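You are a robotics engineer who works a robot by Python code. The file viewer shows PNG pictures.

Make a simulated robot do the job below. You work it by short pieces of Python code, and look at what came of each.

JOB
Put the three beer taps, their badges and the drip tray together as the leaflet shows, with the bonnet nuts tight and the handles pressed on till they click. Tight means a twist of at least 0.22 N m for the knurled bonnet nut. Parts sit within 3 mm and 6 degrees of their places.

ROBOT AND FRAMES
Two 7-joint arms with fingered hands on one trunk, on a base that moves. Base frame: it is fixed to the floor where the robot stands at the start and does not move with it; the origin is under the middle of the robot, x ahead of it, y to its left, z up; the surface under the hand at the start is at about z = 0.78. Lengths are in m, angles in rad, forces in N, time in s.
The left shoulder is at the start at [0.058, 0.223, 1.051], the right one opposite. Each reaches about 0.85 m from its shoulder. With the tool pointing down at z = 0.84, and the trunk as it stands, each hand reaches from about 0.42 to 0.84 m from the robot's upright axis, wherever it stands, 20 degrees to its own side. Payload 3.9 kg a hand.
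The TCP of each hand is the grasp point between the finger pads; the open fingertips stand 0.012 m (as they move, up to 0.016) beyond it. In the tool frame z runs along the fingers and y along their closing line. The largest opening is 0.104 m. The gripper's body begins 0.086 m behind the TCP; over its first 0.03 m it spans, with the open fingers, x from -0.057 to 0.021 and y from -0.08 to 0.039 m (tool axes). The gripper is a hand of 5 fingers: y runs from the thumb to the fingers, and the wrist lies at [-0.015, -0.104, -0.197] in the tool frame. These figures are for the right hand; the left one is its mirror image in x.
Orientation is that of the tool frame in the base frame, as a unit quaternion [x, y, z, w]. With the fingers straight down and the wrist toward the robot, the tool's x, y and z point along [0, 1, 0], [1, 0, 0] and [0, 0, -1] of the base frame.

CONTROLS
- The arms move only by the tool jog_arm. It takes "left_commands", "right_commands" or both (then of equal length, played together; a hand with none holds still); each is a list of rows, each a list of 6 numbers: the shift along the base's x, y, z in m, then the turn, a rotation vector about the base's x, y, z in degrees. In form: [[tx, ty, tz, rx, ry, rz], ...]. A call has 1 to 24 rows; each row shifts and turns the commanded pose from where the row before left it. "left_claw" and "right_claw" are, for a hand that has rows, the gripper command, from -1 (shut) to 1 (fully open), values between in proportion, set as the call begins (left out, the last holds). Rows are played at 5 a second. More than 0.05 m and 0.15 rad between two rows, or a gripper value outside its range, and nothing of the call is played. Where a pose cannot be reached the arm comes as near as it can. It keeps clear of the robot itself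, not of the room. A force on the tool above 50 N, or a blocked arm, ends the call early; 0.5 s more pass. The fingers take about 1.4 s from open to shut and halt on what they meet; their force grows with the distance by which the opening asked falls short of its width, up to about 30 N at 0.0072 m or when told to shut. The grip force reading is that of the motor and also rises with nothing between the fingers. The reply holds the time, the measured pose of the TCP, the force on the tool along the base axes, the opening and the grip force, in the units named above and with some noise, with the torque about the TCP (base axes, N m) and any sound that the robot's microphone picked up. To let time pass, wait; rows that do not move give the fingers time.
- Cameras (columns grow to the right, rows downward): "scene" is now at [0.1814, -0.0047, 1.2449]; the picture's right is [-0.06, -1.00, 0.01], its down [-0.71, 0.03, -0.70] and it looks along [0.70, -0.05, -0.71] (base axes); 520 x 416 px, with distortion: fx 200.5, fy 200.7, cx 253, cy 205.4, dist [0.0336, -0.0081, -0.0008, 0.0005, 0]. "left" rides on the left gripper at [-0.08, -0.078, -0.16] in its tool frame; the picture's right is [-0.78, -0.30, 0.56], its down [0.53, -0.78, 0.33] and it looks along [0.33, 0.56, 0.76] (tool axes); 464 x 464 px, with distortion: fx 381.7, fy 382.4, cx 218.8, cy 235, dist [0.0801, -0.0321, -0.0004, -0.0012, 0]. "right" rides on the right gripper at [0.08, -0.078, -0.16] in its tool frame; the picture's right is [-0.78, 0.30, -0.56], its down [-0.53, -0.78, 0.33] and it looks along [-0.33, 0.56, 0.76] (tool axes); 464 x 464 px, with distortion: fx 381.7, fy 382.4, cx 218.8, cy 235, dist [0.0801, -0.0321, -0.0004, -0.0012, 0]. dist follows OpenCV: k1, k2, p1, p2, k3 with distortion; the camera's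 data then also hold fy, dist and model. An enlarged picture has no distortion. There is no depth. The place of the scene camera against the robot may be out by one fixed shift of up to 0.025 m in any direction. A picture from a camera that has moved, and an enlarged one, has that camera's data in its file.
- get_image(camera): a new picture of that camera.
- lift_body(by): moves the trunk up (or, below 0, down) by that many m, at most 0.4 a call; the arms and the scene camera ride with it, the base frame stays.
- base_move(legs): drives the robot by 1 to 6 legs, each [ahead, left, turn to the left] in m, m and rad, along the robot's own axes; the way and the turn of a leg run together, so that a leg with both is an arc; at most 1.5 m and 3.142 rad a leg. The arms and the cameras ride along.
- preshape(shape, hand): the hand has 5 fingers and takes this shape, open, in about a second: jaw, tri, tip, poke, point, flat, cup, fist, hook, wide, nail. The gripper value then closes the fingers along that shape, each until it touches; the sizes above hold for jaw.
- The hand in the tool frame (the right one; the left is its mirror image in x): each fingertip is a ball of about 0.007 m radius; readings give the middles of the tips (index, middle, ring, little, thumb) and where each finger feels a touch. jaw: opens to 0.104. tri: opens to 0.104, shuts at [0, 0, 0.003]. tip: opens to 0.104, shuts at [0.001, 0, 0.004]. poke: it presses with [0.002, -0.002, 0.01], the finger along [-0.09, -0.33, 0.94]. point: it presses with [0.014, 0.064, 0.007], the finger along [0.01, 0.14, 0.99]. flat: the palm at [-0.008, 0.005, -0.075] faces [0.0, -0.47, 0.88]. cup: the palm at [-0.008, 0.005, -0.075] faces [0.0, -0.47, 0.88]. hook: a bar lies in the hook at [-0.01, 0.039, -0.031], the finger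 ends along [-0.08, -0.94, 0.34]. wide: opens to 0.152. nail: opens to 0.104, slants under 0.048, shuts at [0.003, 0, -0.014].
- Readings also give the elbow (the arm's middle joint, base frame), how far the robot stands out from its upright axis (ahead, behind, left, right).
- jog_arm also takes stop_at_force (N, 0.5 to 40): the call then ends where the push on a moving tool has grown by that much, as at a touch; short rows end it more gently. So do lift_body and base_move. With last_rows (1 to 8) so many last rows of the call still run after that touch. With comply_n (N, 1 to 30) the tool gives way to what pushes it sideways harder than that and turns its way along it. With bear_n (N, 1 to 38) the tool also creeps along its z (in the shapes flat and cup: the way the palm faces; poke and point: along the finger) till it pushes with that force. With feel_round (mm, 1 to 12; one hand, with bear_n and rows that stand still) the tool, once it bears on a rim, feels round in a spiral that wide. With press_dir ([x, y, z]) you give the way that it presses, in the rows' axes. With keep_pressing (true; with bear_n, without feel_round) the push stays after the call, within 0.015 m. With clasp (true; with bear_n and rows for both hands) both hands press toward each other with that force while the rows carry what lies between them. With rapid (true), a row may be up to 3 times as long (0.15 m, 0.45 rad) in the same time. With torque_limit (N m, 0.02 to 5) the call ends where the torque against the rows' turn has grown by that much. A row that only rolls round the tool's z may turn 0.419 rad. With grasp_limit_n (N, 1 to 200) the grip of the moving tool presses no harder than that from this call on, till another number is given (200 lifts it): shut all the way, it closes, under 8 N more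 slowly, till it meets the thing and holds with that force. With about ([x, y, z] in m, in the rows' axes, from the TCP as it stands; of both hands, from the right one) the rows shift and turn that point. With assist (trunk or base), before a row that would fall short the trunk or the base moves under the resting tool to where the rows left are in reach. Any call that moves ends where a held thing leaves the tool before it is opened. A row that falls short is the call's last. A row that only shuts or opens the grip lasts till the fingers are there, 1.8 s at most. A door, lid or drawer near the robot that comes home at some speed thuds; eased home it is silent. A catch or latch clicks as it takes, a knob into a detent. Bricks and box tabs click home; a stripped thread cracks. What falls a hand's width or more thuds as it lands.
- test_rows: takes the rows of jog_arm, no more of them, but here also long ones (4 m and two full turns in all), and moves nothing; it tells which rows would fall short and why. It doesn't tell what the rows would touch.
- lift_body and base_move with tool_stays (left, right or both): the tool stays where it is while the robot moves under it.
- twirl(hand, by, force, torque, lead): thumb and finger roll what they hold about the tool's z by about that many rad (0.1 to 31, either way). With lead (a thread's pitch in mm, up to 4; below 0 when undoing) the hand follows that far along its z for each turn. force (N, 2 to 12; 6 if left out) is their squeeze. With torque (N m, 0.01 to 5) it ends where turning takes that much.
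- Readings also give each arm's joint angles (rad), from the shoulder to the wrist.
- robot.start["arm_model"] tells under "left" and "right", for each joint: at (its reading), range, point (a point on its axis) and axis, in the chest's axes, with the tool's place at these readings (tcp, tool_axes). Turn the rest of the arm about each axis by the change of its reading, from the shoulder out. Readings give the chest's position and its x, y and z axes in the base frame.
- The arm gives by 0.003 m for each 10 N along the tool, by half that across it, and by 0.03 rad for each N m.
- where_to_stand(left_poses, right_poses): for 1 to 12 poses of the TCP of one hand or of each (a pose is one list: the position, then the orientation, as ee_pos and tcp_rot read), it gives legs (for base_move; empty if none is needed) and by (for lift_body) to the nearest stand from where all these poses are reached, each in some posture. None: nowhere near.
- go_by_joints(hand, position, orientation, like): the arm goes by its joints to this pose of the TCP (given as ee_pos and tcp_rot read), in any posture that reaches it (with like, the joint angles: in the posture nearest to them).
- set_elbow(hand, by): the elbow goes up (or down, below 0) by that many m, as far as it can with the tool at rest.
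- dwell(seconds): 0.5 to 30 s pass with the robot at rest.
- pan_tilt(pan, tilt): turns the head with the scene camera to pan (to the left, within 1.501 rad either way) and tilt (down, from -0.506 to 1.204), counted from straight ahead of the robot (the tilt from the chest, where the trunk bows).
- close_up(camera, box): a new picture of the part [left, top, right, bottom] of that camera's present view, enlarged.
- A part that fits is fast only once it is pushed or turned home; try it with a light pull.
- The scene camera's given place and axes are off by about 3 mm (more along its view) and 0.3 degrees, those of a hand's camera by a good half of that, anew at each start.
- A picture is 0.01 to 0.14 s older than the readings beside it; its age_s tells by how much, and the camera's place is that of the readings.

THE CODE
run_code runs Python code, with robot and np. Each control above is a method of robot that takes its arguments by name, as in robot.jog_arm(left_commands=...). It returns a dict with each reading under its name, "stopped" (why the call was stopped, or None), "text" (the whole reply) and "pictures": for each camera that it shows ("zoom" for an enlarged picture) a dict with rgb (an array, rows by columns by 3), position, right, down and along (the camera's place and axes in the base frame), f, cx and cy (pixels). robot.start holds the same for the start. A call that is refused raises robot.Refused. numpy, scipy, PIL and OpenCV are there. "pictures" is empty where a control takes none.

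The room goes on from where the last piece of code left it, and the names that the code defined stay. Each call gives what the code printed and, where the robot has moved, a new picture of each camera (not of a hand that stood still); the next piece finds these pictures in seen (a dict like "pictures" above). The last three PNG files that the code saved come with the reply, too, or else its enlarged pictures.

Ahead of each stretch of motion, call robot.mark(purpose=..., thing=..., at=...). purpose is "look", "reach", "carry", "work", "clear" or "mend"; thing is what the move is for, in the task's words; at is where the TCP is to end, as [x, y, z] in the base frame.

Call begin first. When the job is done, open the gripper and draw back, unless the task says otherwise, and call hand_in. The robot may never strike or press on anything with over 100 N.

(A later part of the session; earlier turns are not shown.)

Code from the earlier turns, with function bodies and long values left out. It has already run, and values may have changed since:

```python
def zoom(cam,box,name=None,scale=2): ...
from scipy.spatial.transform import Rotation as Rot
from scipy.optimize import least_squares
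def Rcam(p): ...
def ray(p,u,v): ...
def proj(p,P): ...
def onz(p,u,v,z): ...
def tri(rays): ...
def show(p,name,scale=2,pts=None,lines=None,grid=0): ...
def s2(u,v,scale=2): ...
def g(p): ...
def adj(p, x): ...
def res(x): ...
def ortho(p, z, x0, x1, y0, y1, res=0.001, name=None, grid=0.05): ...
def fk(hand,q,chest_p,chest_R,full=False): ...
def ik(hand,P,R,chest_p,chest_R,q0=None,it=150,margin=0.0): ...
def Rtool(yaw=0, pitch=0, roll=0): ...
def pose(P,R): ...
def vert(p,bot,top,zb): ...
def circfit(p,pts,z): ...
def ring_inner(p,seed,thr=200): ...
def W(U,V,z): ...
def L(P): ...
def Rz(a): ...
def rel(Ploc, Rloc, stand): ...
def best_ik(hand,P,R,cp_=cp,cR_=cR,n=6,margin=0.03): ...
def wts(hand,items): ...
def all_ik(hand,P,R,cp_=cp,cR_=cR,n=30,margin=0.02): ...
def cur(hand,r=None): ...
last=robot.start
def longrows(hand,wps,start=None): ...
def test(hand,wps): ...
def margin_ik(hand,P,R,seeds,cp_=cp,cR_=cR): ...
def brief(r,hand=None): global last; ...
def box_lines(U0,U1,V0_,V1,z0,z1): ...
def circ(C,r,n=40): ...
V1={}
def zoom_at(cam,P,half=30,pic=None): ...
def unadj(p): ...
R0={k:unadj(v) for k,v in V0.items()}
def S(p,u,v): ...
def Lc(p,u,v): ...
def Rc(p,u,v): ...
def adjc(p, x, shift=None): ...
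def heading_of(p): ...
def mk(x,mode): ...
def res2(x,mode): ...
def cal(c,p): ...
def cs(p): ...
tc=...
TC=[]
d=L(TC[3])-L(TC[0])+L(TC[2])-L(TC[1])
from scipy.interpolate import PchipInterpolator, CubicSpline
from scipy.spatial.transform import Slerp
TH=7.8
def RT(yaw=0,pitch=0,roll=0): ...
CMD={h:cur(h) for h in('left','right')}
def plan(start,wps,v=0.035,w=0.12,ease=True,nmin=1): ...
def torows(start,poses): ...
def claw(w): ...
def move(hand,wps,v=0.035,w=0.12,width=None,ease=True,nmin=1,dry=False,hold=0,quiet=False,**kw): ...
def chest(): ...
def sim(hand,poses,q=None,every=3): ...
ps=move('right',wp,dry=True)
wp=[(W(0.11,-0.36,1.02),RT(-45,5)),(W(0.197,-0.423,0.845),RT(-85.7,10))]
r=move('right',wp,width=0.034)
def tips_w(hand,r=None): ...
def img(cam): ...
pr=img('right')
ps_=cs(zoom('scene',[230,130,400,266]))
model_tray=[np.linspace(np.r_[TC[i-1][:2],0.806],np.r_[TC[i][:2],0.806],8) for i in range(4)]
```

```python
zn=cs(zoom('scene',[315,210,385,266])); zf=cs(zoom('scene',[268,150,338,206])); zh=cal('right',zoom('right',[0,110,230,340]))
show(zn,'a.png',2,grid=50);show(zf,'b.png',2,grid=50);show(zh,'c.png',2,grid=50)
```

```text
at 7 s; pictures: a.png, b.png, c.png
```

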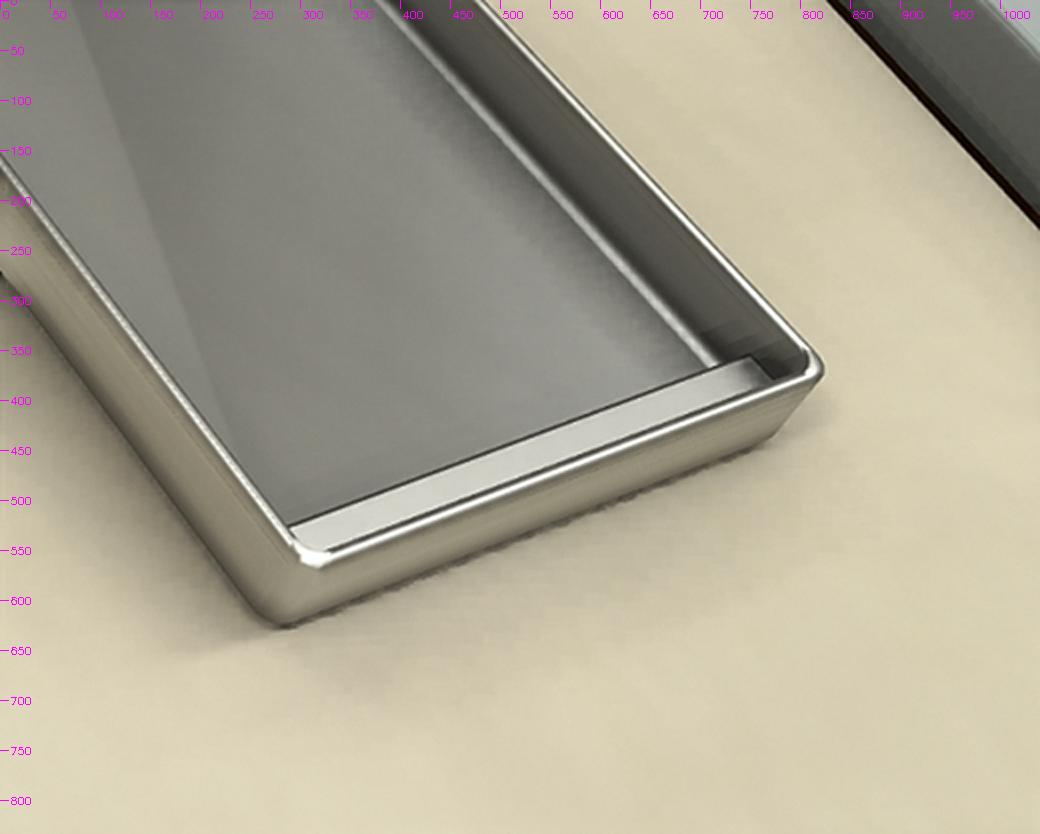

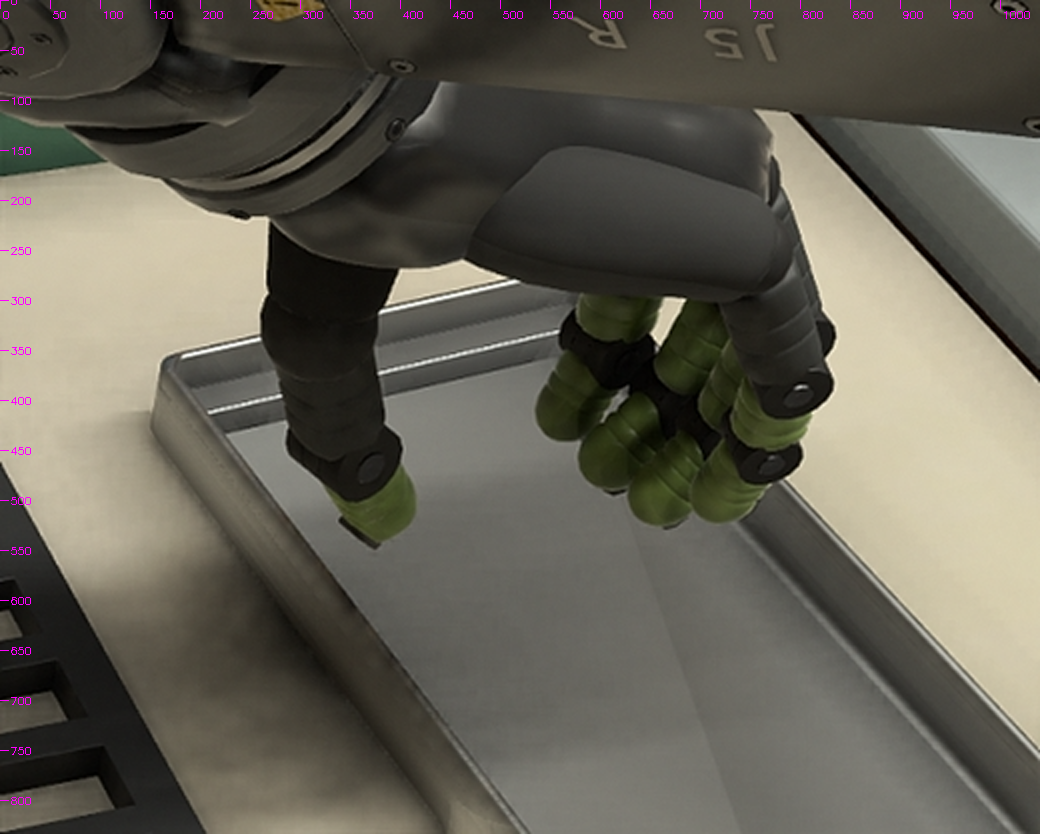

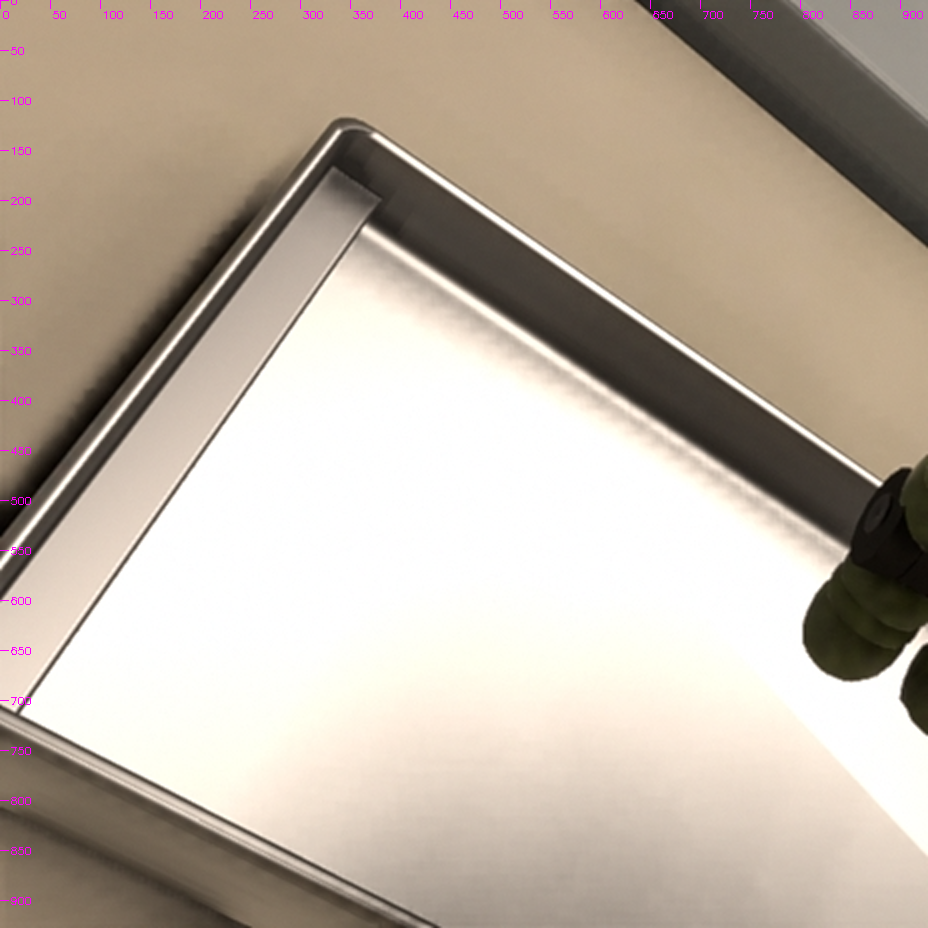

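```python
zr=0.8055
nl=L(onz(zn,*s2(312,571),zr)); nr=L(onz(zn,*s2(832,372),zr)); fl=L(onz(zf,*s2(160,358),zr)); fr=L(onz(zh,*s2(343,109),zr))
print(nl,nr,fl,fr)
for q in [(0,712),(435,926)]: print('hand cam left rim',L(onz(zh,*s2(*q),zr)))
for q in [(0,156),(290,540)]: print('scene left rim',L(onz(zn,*s2(*q),zr)))
for q in [(180,385),(522,830)]: print('scene left rim',L(onz(zf,*s2(*q),zr)))
print('ledge',[L(onz(zh,*s2(*q),0.797)) for q in [(333,166),(382,200),(17,714)]])
print('mid',(nl+fl)/2,np.degrees(np.arctan2(*(fl-nl)[[1,0]])),np.linalg.norm(fl-nl),np.linalg.norm(nr-nl))
```

```text
[-0.0278 -0.4205  0.8055] [-0.018  -0.5373  0.8055] [ 0.2875 -0.3945  0.8055] [ 0.2993 -0.5086  0.8055]
hand cam left rim [ 0.2791 -0.3958  0.8055]
hand cam left rim [ 0.2234 -0.401   0.8055]
scene left rim [ 0.0674 -0.4136  0.8055]
scene left rim [-0.0214 -0.4203  0.8055]
scene left rim [ 0.277  -0.3953  0.8055]
scene left rim [ 0.1275 -0.408   0.8055]
ledge [array([ 0.2956, -0.5055,  0.797 ]), array([ 0.2865, -0.5061,  0.797 ]), array([ 0.278 , -0.4005,  0.797 ])]
mid [ 0.1298 -0.4075  0.8055] 4.708880548763452 0.31630271291350726 0.11721560982320202
at 7 s; pictures: none, as the robot has not moved
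```

```python
def mount(hand,r,p):
    P,R=cur(hand,r); return R.T@(np.array(p['position'])-P),R.T@Rcam(p).T
for h in('right','left'):
    m,Rm=mount(h,robot.start,robot.start['pictures'][h]); print(h,m,Rm[:,2],Rm[:,0])
    m,Rm=mount(h,last,robot.get_image(camera=h)['pictures'][h]); print(h,m,Rm[:,2],Rm[:,0])
CMD['right']=cur('right')
pick=(W(0.1325,-0.409,0.8035),RT(-85.3,10))
wp=[(W(0.135,-0.410,0.832),RT(-85.3,10)),pick,(W(0.1325,-0.409,0.83),RT(-85.3,10)),(W(0.0,-0.38,0.832),RT(-50,10)),(W(-0.07,-0.25,0.832),RT(-5,10)),(W(-0.062,0,0.832),RT(0,10)),(W(-0.058,0,0.808),RT(0,10))]
ps=move('right',wp,dry=True); sim('right',ps)
```

```text
right [ 0.0802 -0.078  -0.1614] [-0.3314  0.5559  0.7623] [-0.7773  0.2971 -0.5546]
right [ 0.0805 -0.0783 -0.1592] [-0.3356  0.556   0.7604] [-0.7748  0.2962 -0.5585]
left [-0.0805 -0.077  -0.1619] [0.3347 0.5562 0.7607] [-0.7754 -0.2962  0.5577]
left [-0.0791 -0.0782 -0.161 ] [0.3343 0.557  0.7603] [-0.7753 -0.2962  0.5578]
25 rows: right hand would fall short: row 6, 7, 8, 9, 10, 11, 12 (row 6: joint 4 at its end (1 is at the shoulder); short by 0.014 m and 0.087 rad; another posture of the arm reaches the last pose; with assist the robot looks for a place from which the rows are in reach)
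right fingertips at the last pose, as now bent (base frame): [[0.213, -0.079, 0.809], [0.215, -0.096, 0.81], [0.217, -0.112, 0.813], [0.219, -0.128, 0.825], [0.165, -0.092, 0.801]]
0 0.0 [ 1.97  0.6  -2.02  1.46 -1.96  1.83 -0.87] tcp [ 0.173 -0.419  0.846] elb [-0.074 -0.474  1.102] wr [ 0.147 -0.283  1.021]
3 0.0001 [ 1.96  0.66 -2.02  1.64 -1.95  1.87 -0.72] tcp [ 0.132 -0.409  0.825] elb [-0.083 -0.49   1.096] wr [ 0.106 -0.274  1.001]
6 0.0 [ 2.05  0.83 -2.08  2.08 -2.09  1.83 -0.77] tcp [ 0.071 -0.397  0.832] elb [-0.123 -0.534  1.107] wr [ 0.003 -0.277  1.008]
9 0.0001 [ 2.11  0.99 -2.15  2.5  -2.29  1.8  -0.84] tcp [-0.009 -0.376  0.832] elb [-0.165 -0.569  1.105] wr [-0.115 -0.287  1.008]
12 0.0503 [ 2.14  0.87 -2.18  2.51 -2.29  1.64 -0.99] tcp [-0.05  -0.325  0.832] elb [-0.138 -0.544  1.122] wr [-0.122 -0.263  1.01 ]
15 0.0692 [ 2.15  0.65 -2.15  2.51 -2.29  1.48 -1.07] tcp [-0.07  -0.253  0.832] elb [-0.096 -0.489  1.145] wr [-0.134 -0.219  1.012]
18 0.0157 [ 2.07  0.2  -1.99  2.51 -2.2   1.72 -0.73] tcp [-0.07  -0.139  0.832] elb [-0.039 -0.351  1.144] wr [-0.197 -0.131  1.008]
21 0.0 [ 2.03 -0.1  -1.87  2.24 -2.12  1.73 -0.76] tcp [-0.063 -0.02   0.832] elb [-0.036 -0.254  1.133] wr [-0.201 -0.032  1.008]
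24 0.0 [ 1.98 -0.16 -1.92  2.16 -2.18  1.69 -0.77] tcp [-0.058  0.     0.808] elb [-0.036 -0.236  1.117] wr [-0.195 -0.015  0.984]
at 7 s; pictures: scene
```

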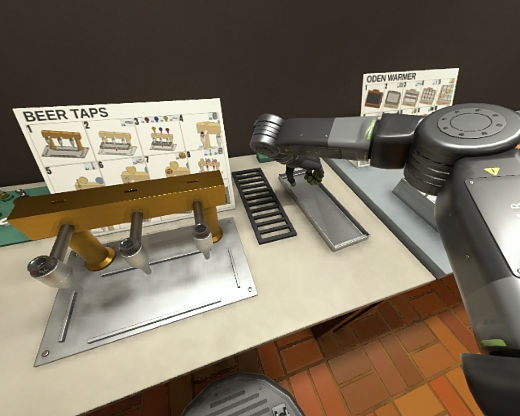

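```python
MS={'left':[],'right':[]}
def sample(hand,r=None):
    p=robot.get_image(camera=hand)['pictures'][hand]; MS[hand].append(mount(hand,r or last,p)); return p
for h in MS: MS[h].append(mount(h,robot.start,robot.start['pictures'][h])); sample(h)
def sync(hand): CMD[hand]=cur(hand)
def grip(hand,width,n=1,**kw):
    r=robot.jog_arm(**{hand+'_commands':[[0]*6]*n,hand+'_claw':claw(width)},**kw); return brief(r,hand)
robot.mark(purpose='reach',thing='drip tray',at=list(W(0.1325,-0.409,0.8005)))
r=move('right',[(W(0.140,-0.411,0.832),RT(-85.3,10)),(W(0.1325,-0.409,0.820),RT(-85.3,10))],v=0.025,width=0.026); sample('right'); sync('right')
r=move('right',[(W(0.1325,-0.409,0.8005),RT(-85.3,10))],v=0.008,stop_at_force=5); sample('right')
print(np.array([L(t) for t in tips_w('right')]))
show(cal('right',zoom('right',[120,220,340,440])),'a.png',2,pts=tips_w('right')); show(cs(zoom_at('scene',W(0.13,-0.41,0.81),30)),'b.png',2,pts=tips_w('right'))
```

```text
t=8.6 stop=None
 right UVz=[ 0.134  -0.4095  0.8208] zaxis=[ 0.013 -0.17  -0.985] yaw=-85.6 F=[-0.4  0.1  0.3] T=[-0.01 -0.01  0.  ] w=0.0259 gf=0.0 q=[ 1.95  0.65 -2.04  1.64 -1.95  1.85 -0.71]
  | right joints allow a turn about the tool's z of: [4.014, -1.92]
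  meas-cmd [ 0.0015 -0.0005  0.0008] 0.35
t=10.1 stop=None
 right UVz=[ 0.1315 -0.4089  0.8009] zaxis=[ 0.012 -0.17  -0.985] yaw=-85.0 F=[0.1 0.2 1.2] T=[-0.01 -0.02  0.  ] w=0.0260 gf=0.0 q=[ 1.91  0.65 -2.05  1.64 -1.97  1.83 -0.69]
  | right joints allow a turn about the tool's z of: [4.014, -1.92]
  meas-cmd [-0.001   0.0001  0.0004] 0.39
[[ 0.1396 -0.4291  0.8002]
 [ 0.1222 -0.4304  0.8   ]
 [ 0.1058 -0.4321  0.8046]
 [ 0.091  -0.4328  0.8174]
 [ 0.1294 -0.3891  0.7939]]
at 10 s; pictures: scene, right, a.png, b.png
```

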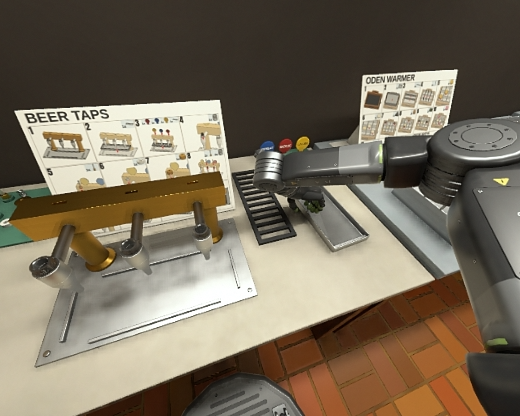

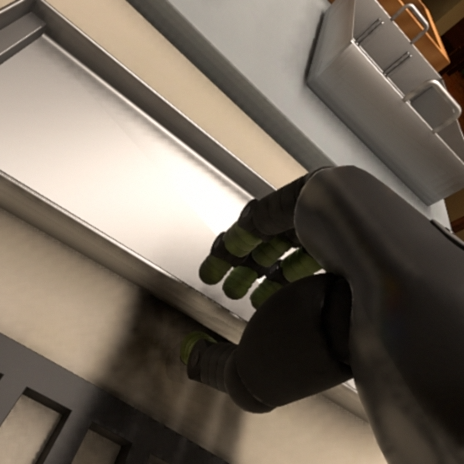

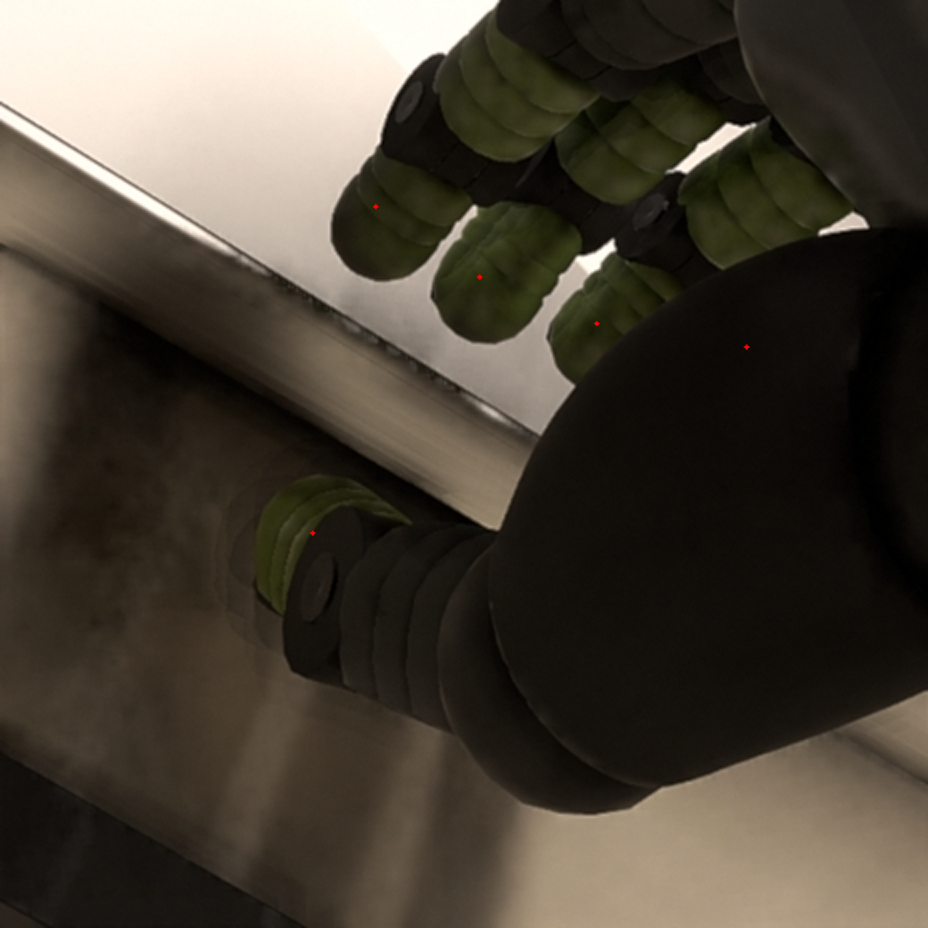

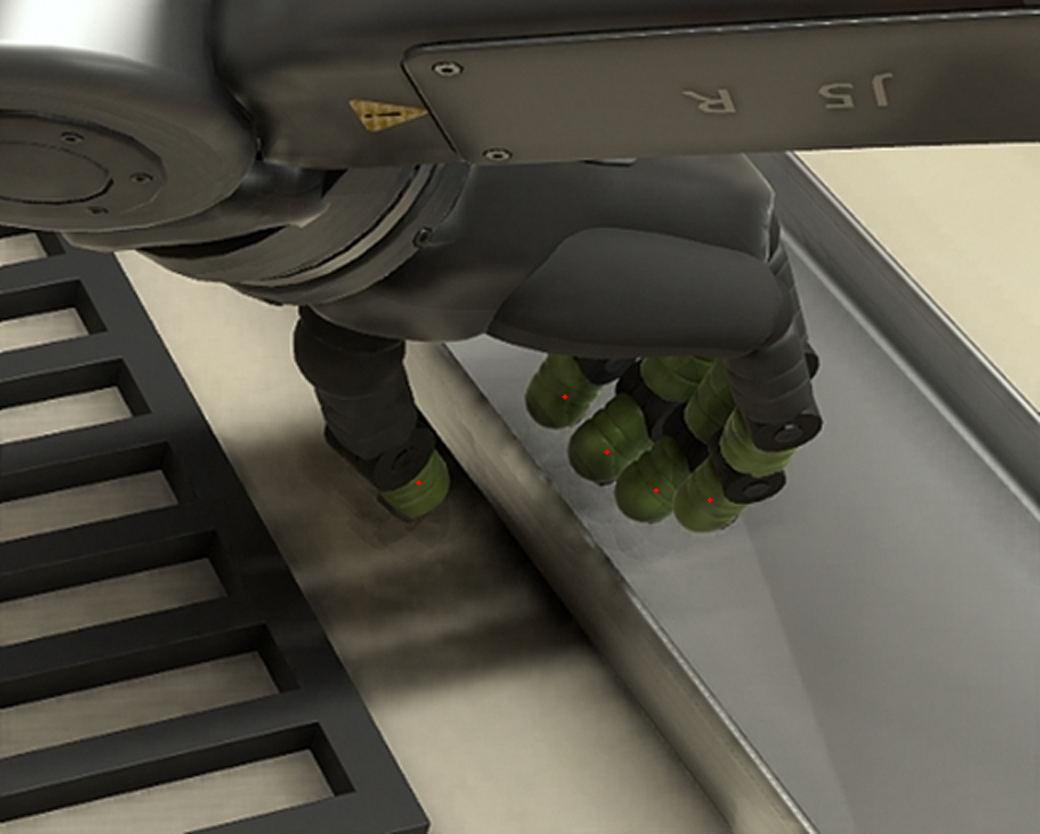

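```python
r=grip('right',0.0); print(r['right_fingertips']); sample('right')
robot.mark(purpose='carry',thing='drip tray',at=list(W(-0.058,0,0.808)))
P,R=CMD['right']
r=move('right',[(P+[0,0,0.014],R)],v=0.005); print(r['right_fingertips']); sample('right')
TR=cs(zoom('scene',[260,150,390,254])); show(TR,'a.png',2,grid=50)
```

```text
t=11.9 stop=None
 right UVz=[ 0.1312 -0.409   0.8008] zaxis=[ 0.012 -0.17  -0.985] yaw=-85.1 F=[ 0.5  0.2 -0.1] T=[-0.02 -0.05  0.04] w=0.0000 gf=30.3 q=[ 1.91  0.65 -2.05  1.64 -1.97  1.83 -0.69]
  | left_mean force: [0.1, 0.0, 0.01]
  | right_mean force: [0.17, -0.34, 0.32]
  | right_touch: [[0.0078, 0.0022, 0.0037], [-0.01, 0.0025, 0.0027], [-0.0269, 0.0031, -0.0012], -, [0.0005, -0.0007, 0.0025]]
  | right joints allow a turn about the tool's z of: [4.014, -1.92]
[[0.0071, 0.0062, 0.0047], [-0.0103, 0.0069, 0.0031], [-0.0274, 0.0079, -0.0008], [-0.0423, 0.0027, -0.0119], [0.0004, -0.0057, 0.0024]]
t=13.4 stop=None
 right UVz=[ 0.1326 -0.4094  0.8142] zaxis=[ 0.012 -0.166 -0.986] yaw=-84.9 F=[ 0.   0.3 -2.6] T=[ 0.05 -0.03  0.04] w=0.0000 gf=29.8 q=[ 1.94  0.65 -2.04  1.64 -1.96  1.84 -0.71]
  | right_touch: [[0.0076, 0.0016, 0.0035], [-0.0106, 0.0025, 0.0018], [-0.0264, 0.0034, -0.0012], -, [0.0005, -0.0008, 0.0032]]
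  | right joints allow a turn about the tool's z of: [4.014, -1.92]
  meas-cmd [ 0.0001 -0.0004 -0.0003] 0.61
[[0.0062, 0.0057, 0.0051], [-0.0103, 0.0067, 0.0035], [-0.0267, 0.0065, -0.0006], [-0.0423, 0.0027, -0.0119], [0.0004, -0.0057, 0.0024]]
at 13 s; pictures: scene, right, a.png
```

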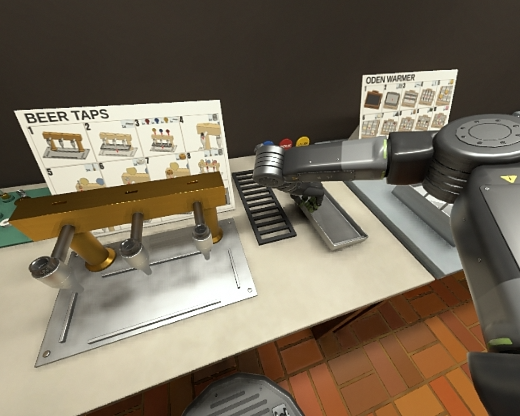

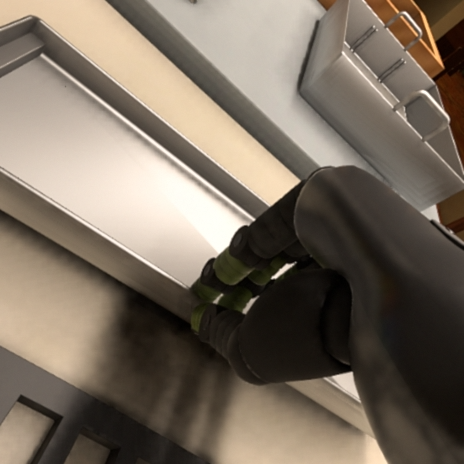

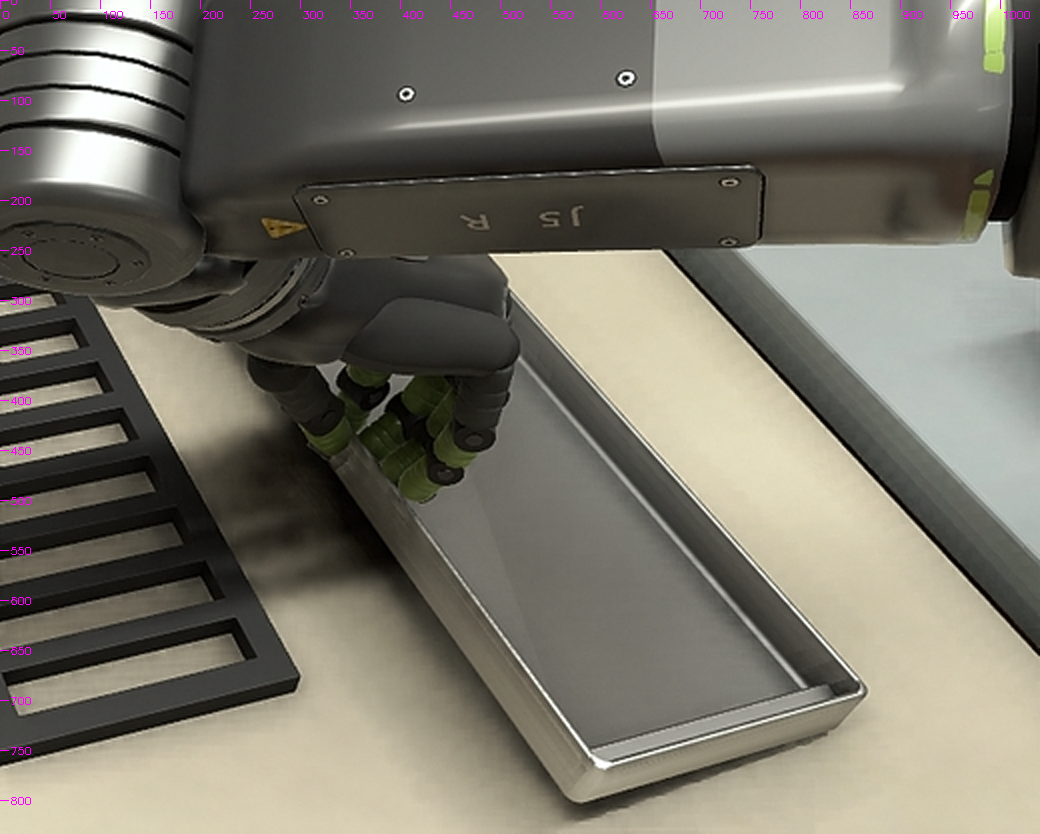

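```python
P,R=CMD['right']
r=move('right',[(P+[0,0,0.022],R)],v=0.006,hold=3); print(r['right_fingertips']); sample('right')
TR=cs(zoom('scene',[260,150,390,254])); show(TR,'a.png',2,grid=50); HR=img('right'); show(HR,'b.png',2,grid=50)
```

```text
t=15.3 stop=None
 right UVz=[ 0.1317 -0.4093  0.8368] zaxis=[ 0.016 -0.172 -0.985] yaw=-84.9 F=[-0.1  0.4 -3.1] T=[0.16 0.02 0.  ] w=0.0000 gf=30.1 q=[ 2.03  0.64 -2.1   1.66 -1.9   1.83 -0.71]
  | left_mean force: [-0.04, -0.2, -0.13]
  | right_mean force: [-0.23, -0.26, -3.77]
  | right_touch: [[0.0062, 0.0047, 0.0], [-0.0103, 0.0026, 0.0015], [-0.0274, 0.0019, 0.0007], -, [0.0004, -0.0011, 0.0044]]
  | right joints allow a turn about the tool's z of: [4.014, -1.92]
  meas-cmd [-0.0008 -0.0003  0.0003] 0.42
[[0.0063, 0.0069, 0.0052], [-0.0103, 0.0067, 0.0035], [-0.0285, 0.0064, 0.0], [-0.0423, 0.0027, -0.0119], [0.0014, -0.0053, 0.0014]]
at 15 s; pictures: scene, right, a.png, b.png
```

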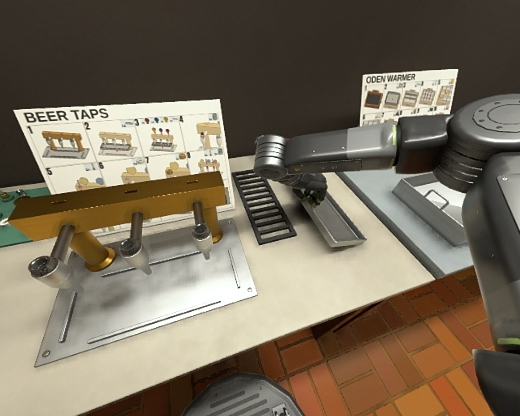

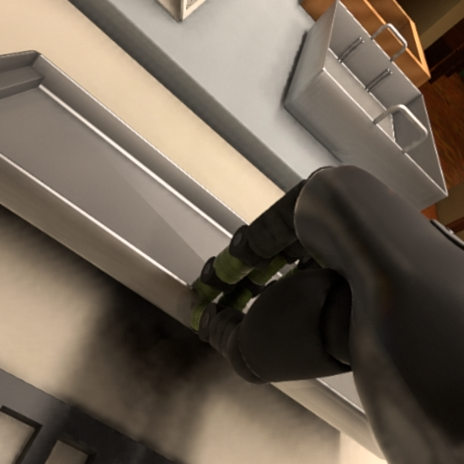

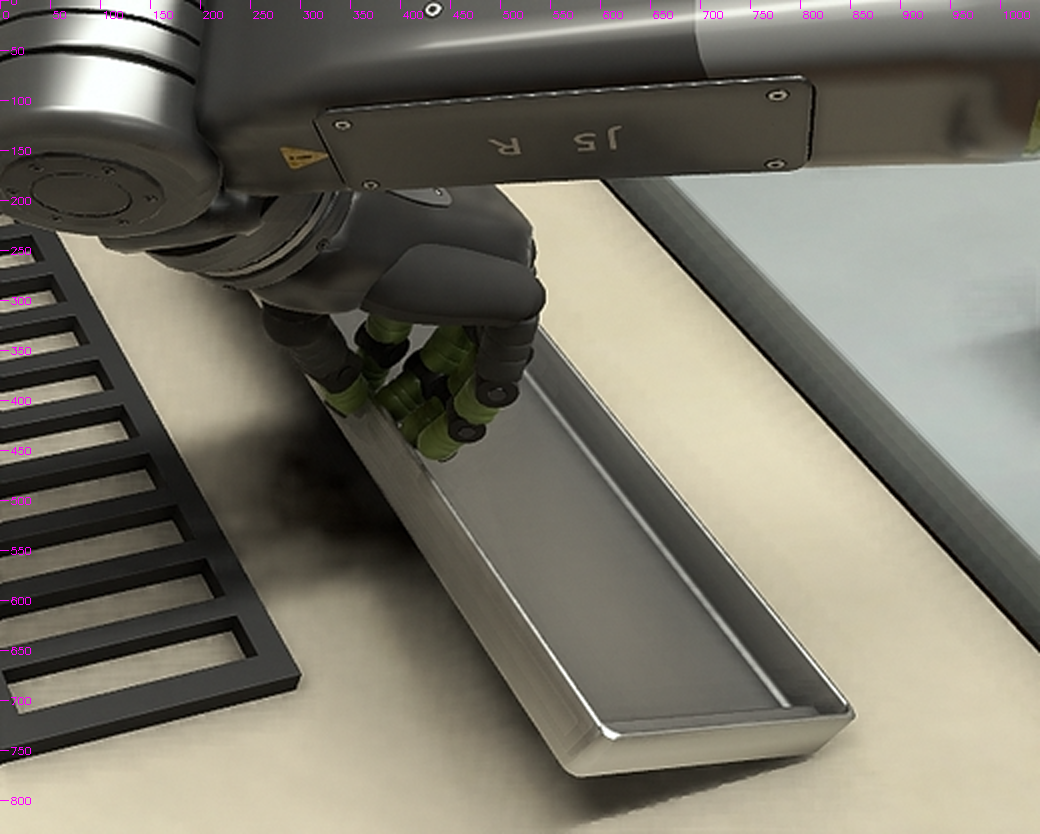

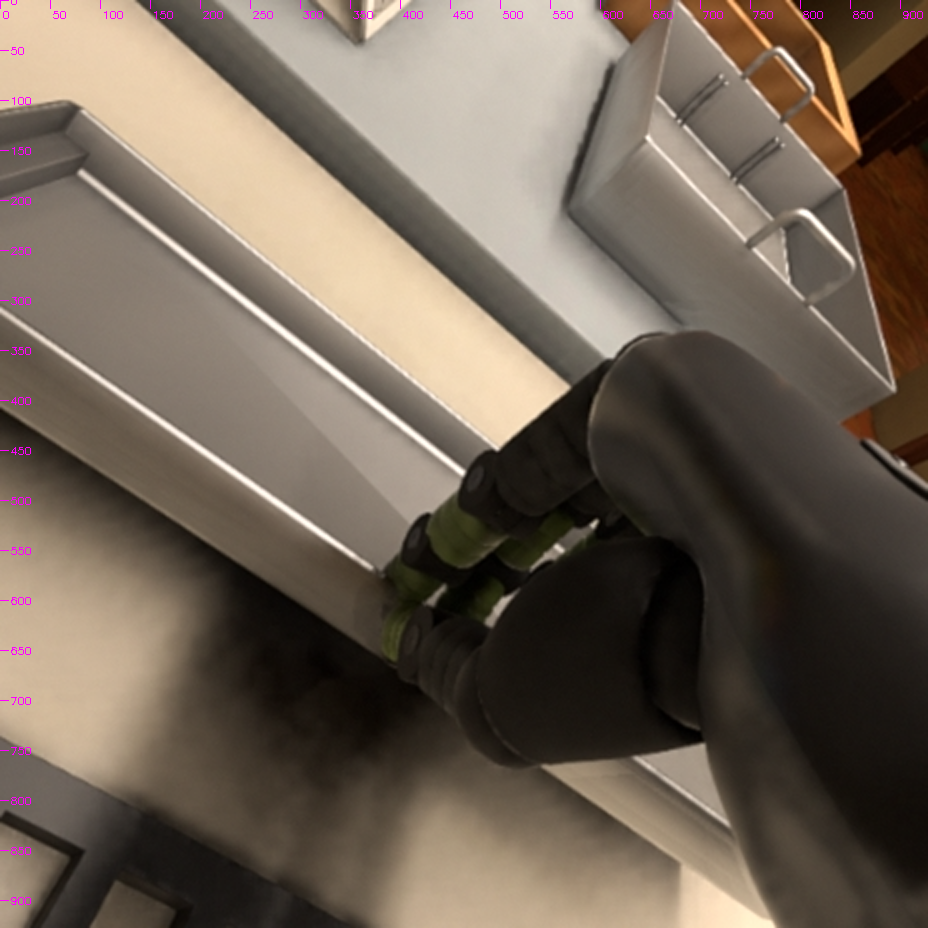

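```python
TLn,TWd,THt=0.3165,0.117,0.021
def boxpts(Ln,Wd,Ht):
    # body frame: x across (0 at the held wall, + away), y along, z up (0 at top)
    return {'FL':[0,Ln/2,0],'FR':[0,-Ln/2,0],'BL':[Wd,Ln/2,0],'BR':[Wd,-Ln/2,0],'FLb':[0,Ln/2,-Ht],'FRb':[0,-Ln/2,-Ht],'BLb':[Wd,Ln/2,-Ht],'BRb':[Wd,-Ln/2,-Ht]}
TB=boxpts(TLn,TWd,THt)
def body2w(x,Q): return (Rz(TH)@Rot.from_euler('ZYX',x[3:6],degrees=True).as_matrix()@np.array(Q,float).T).T+W(*x[:3])
def fitbox(B,x0,pts=(),edges=(),prior=(0.02,0.02,0.02,20,20,20)):
    def f(x):
        r=[]
        for p,k,uv in pts:
            P=body2w(x,B[k]); o,d=ray(p,*s2(*uv)); r+=list(np.cross(P-o,d)/0.001)
        for p,(k1,k2),uv in edges:
            A=body2w(x,B[k1]);Bq=body2w(x,B[k2]); o,d=ray(p,*s2(*uv)); n=np.cross(Bq-A,d); r.append((A-o)@n/np.linalg.norm(n)/0.0007)
        return np.r_[r,(x-x0)/np.array(prior)]
    s=least_squares(f,np.array(x0,float),x_scale=[.001]*3+[1]*3); print('fit',s.x,'rms',np.sqrt(np.mean(s.fun**2)).round(2)); return s.x
def boxlines(B,x):
    E=[('FL','FR'),('FR','BR'),('BR','BL'),('BL','FL'),('FLb','FRb'),('FRb','BRb'),('BRb','BLb'),('BLb','FLb'),('FL','FLb'),('FR','FRb'),('BL','BLb'),('BR','BRb')]
    return [body2w(x,np.linspace(B[a],B[b],8)) for a,b in E]
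xt=fitbox(TB,[0.13,-0.41,0.84,-85,18,0],pts=[(TR,'FR',(607,742)),(TR,'BR',(859,714)),(HR,'BL',(74,97))],edges=[(HR,('FL','FR'),(0,311)),(HR,('FL','FR'),(378,577)),(HR,('BL','BR'),(490,441)),(TR,('FL','FR'),(420,468)),(TR,('BL','BR'),(545,328))])
for k in TB: print(k,L(body2w(xt,TB[k])))
show(TR,'a.png',2,lines=boxlines(TB,xt));show(HR,'b.png',2,lines=boxlines(TB,xt))
```

```text
fit [  0.1349  -0.4132   0.83   -90.0274  15.7179  -0.0725] rms 0.23
FL [ 0.2932 -0.4132  0.8298]
FR [-0.0233 -0.4131  0.8302]
BL [ 0.2931 -0.5258  0.7981]
BR [-0.0234 -0.5258  0.7985]
FLb [ 0.2932 -0.4075  0.8096]
FRb [-0.0233 -0.4074  0.81  ]
BLb [ 0.2931 -0.5201  0.7779]
BRb [-0.0234 -0.5201  0.7783]
at 15 s; pictures: a.png, b.png
```

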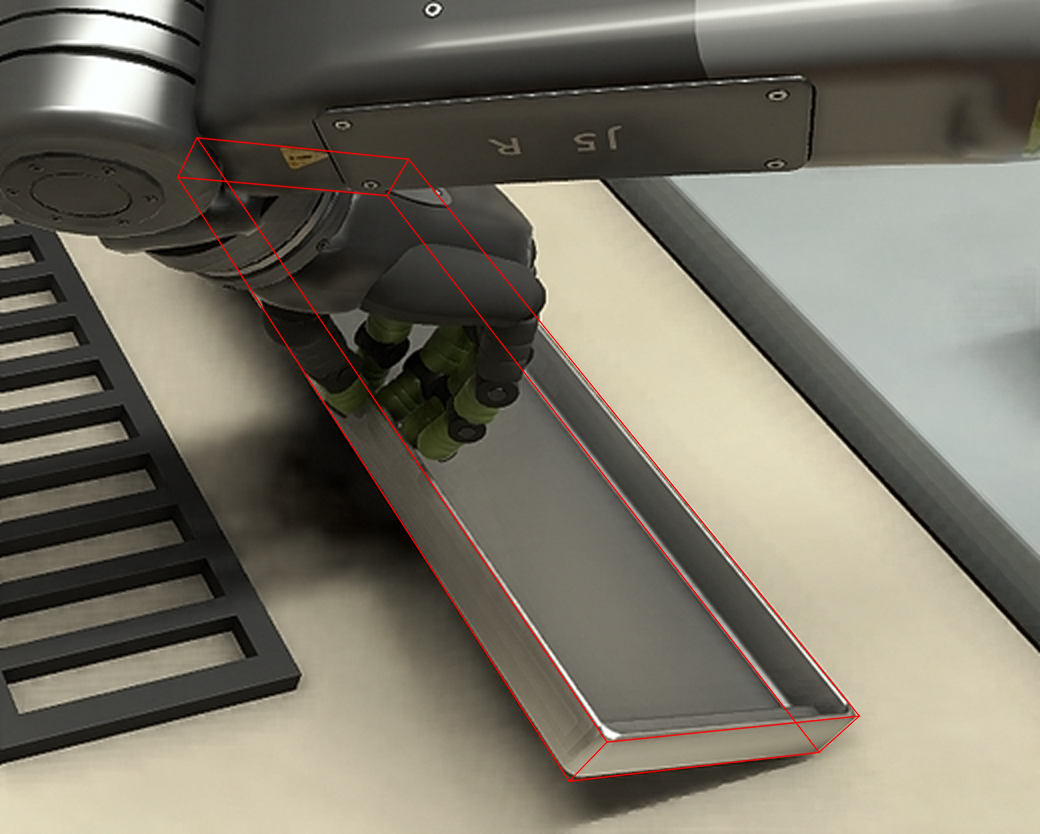

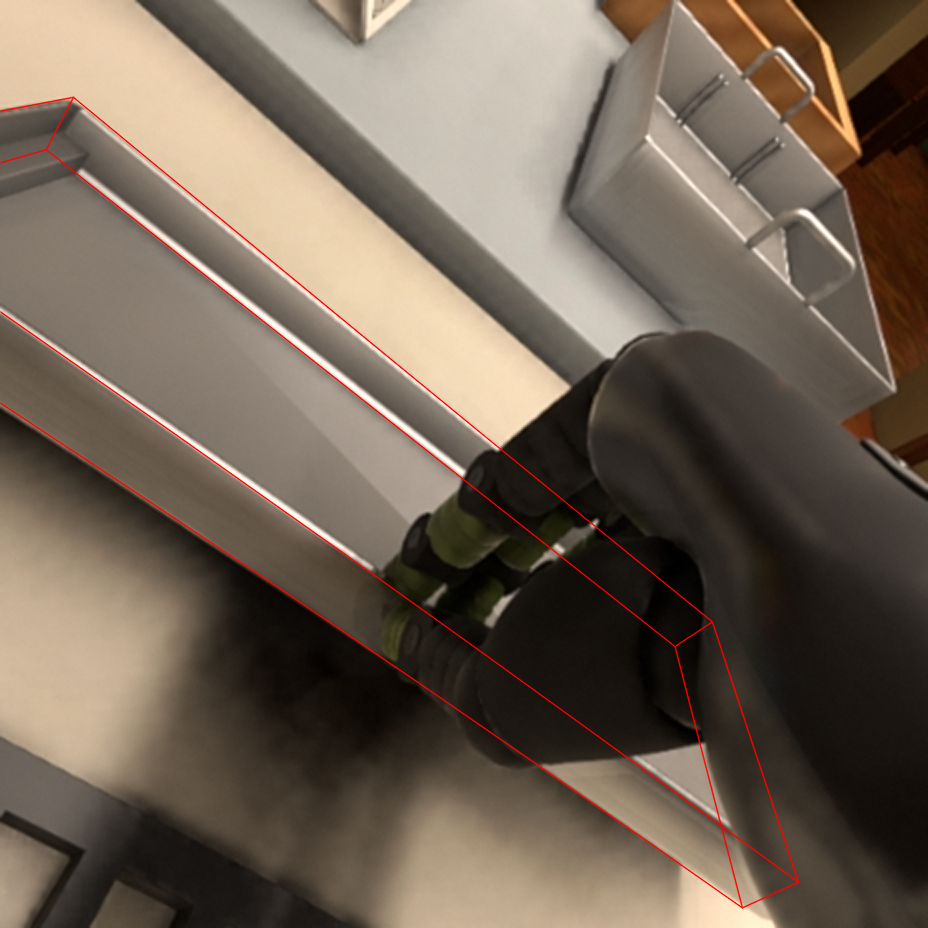

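```python
P,R=CMD['right']
r=move('right',[(P+[0,0,0.008],RT(-85.3,25))],v=0.004,w=0.05,hold=3); print(r['right_fingertips']); sample('right')
TR=cs(zoom('scene',[260,150,390,254])); show(TR,'a.png',2,grid=50); HR=img('right'); show(HR,'b.png',2,grid=50)
```

```text
t=17.5 stop=None
 right UVz=[ 0.133  -0.4098  0.8447] zaxis=[ 0.034 -0.421 -0.906] yaw=-85.2 F=[ 0.2  0.7 -3.7] T=[ 0.2  -0.03  0.  ] w=0.0000 gf=29.7 q=[ 2.01  0.51 -2.19  1.63 -1.97  1.98 -0.64]
  | left_mean force: [0.09, 0.02, 0.24]
  | right_mean force: [-0.16, -0.26, -4.19]
  | right_touch: [[0.0069, 0.0052, 0.0008], [-0.0121, 0.003, 0.001], [-0.0268, 0.0023, -0.0003], -, [0.0001, -0.0006, 0.0042]]
  | right joints allow a turn about the tool's z of: [3.84, -2.094]
  meas-cmd [ 0.0005 -0.0008  0.0002] 0.11
[[0.0063, 0.0069, 0.0052], [-0.0118, 0.007, 0.0027], [-0.0285, 0.0064, 0.0], [-0.0423, 0.0027, -0.0119], [0.0014, -0.0053, 0.0014]]
at 18 s; pictures: scene, right, a.png, b.png
```

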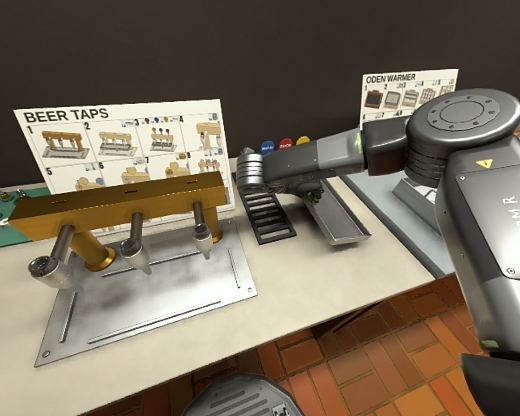

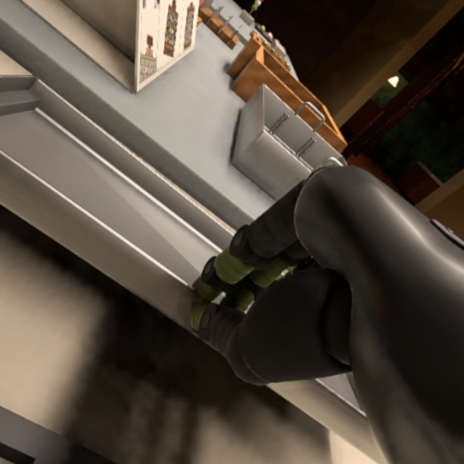

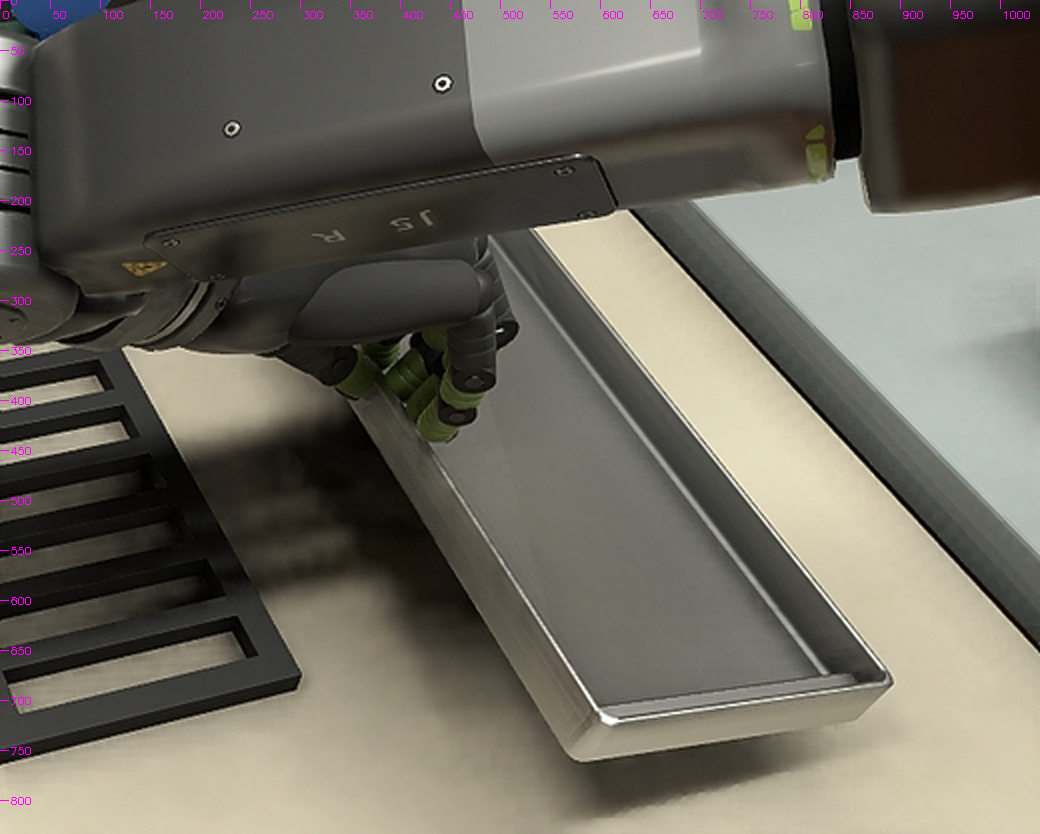

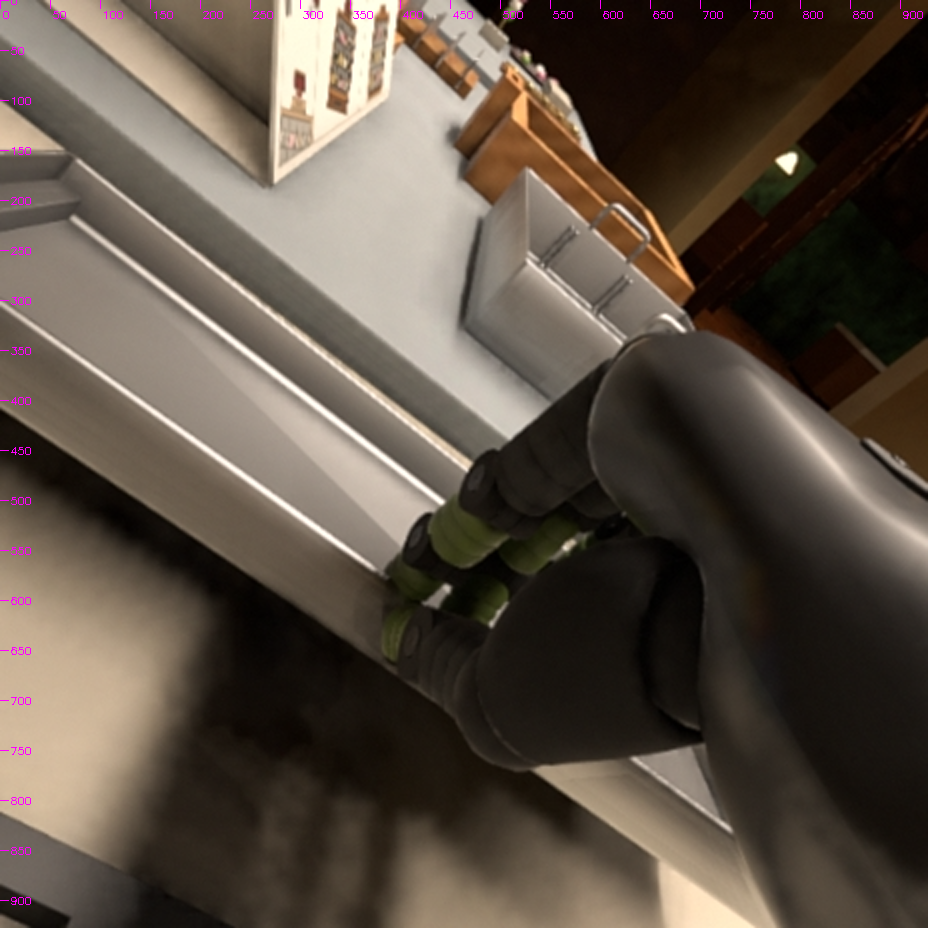

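```python
P,R=cur('right'); rim=L(P+R@np.array([0,0.001,-0.002]))
xt=fitbox(TB,[rim[0],rim[1],rim[2],-85,10,0],pts=[(TR,'FR',(606,726)),(TR,'BR',(897,682)),(HR,'BL',(73,150))],edges=[(HR,('FL','FR'),(0,303)),(HR,('FL','FR'),(384,581)),(HR,('BL','BR'),(460,470)),(TR,('FL','FR'),(428,455)),(TR,('BL','BR'),(540,230))],prior=(0.02,0.002,0.002,20,20,20))
for k in TB: print(k,L(body2w(xt,TB[k])))
r=robot.base_move(legs=[[-0.15,0,0]],stop_at_force=12); brief(r,'right'); print(r['robot x, y, heading']); sample('right'); sync('right')
wp=[(W(-0.06,-0.36,0.846),RT(-42,25)),(W(-0.078,-0.27,0.846),RT(-3,25)),(W(-0.068,-0.1,0.845),RT(0,25)),(W(-0.061,0,0.843),RT(0,25))]
ps=move('right',wp,v=0.028,w=0.09,dry=True); sim('right',ps)
```

```text
fit [  0.1355  -0.4132   0.8406 -91.4164   8.7708   0.7569] rms 1.33
FL [ 0.2936 -0.4174  0.8427]
FR [-0.0227 -0.409   0.8385]
BL [ 0.2908 -0.533   0.8248]
BR [-0.0256 -0.5246  0.8207]
FLb [ 0.294  -0.4142  0.8219]
FRb [-0.0224 -0.4058  0.8178]
BLb [ 0.2911 -0.5298  0.8041]
BRb [-0.0252 -0.5214  0.8   ]
t=21.0 stop=None
 right UVz=[-0.0188 -0.4077  0.8452] zaxis=[ 0.037 -0.419 -0.907] yaw=-85.0 F=[-0.7 -0.  -3.7] T=[ 0.19 -0.01  0.03] w=0.0000 gf=29.9 q=[ 2.01  0.5  -2.18  1.63 -1.97  1.98 -0.64]
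  | right_touch: [[0.0071, 0.0055, 0.0], [-0.0093, 0.0029, 0.0014], [-0.0268, 0.002, -0.0003], -, [0.0003, -0.0016, 0.0048]]
[-0.2964, -0.2368, 0.138]
28 rows: every row is in reach
right fingertips at the last pose, as now bent (base frame): [[0.194, -0.081, 0.841], [0.196, -0.097, 0.841], [0.196, -0.115, 0.845], [0.19, -0.131, 0.854], [0.182, -0.088, 0.838]]
0 0.0 [ 2.02  0.51 -2.19  1.67 -1.99  1.97 -0.64] tcp [-0.021 -0.407  0.845] elb [-0.215 -0.452  1.119] wr [-0.059 -0.232  0.98 ]
3 0.0 [ 2.08  0.58 -2.24  1.91 -2.12  1.9  -0.67] tcp [-0.037 -0.395  0.846] elb [-0.23  -0.471  1.131] wr [-0.115 -0.235  0.98 ]
6 0.0 [ 2.13  0.63 -2.29  2.11 -2.28  1.81 -0.72] tcp [-0.051 -0.377  0.846] elb [-0.244 -0.488  1.141] wr [-0.168 -0.242  0.981]
9 0.0 [ 2.18  0.69 -2.36  2.27 -2.46  1.7  -0.79] tcp [-0.062 -0.355  0.846] elb [-0.259 -0.503  1.149] wr [-0.211 -0.255  0.981]
12 0.0001 [ 2.23  0.74 -2.42  2.38 -2.65  1.57 -0.88] tcp [-0.071 -0.326  0.846] elb [-0.272 -0.515  1.154] wr [-0.24  -0.268  0.981]
15 0.0001 [ 2.25  0.76 -2.46  2.44 -2.81  1.4  -0.97] tcp [-0.077 -0.288  0.846] elb [-0.278 -0.521  1.157] wr [-0.255 -0.275  0.981]
18 0.0 [ 2.2   0.61 -2.38  2.41 -2.79  1.4  -0.95] tcp [-0.077 -0.23   0.846] elb [-0.248 -0.482  1.16 ] wr [-0.256 -0.238  0.98 ]
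21 0.0 [ 2.12  0.33 -2.21  2.28 -2.63  1.5  -0.91] tcp [-0.071 -0.141  0.845] elb [-0.204 -0.397  1.155] wr [-0.249 -0.154  0.98 ]
24 0.0 [ 2.06  0.1  -2.1   2.08 -2.51  1.53 -0.93] tcp [-0.065 -0.057  0.844] elb [-0.187 -0.32   1.143] wr [-0.243 -0.072  0.979]
27 0.0 [ 2.03 -0.05 -2.04  1.91 -2.45  1.54 -0.96] tcp [-0.061 -0.     0.843] elb [-0.185 -0.27   1.132] wr [-0.239 -0.015  0.978]
at 21 s; pictures: scene, right, left
```

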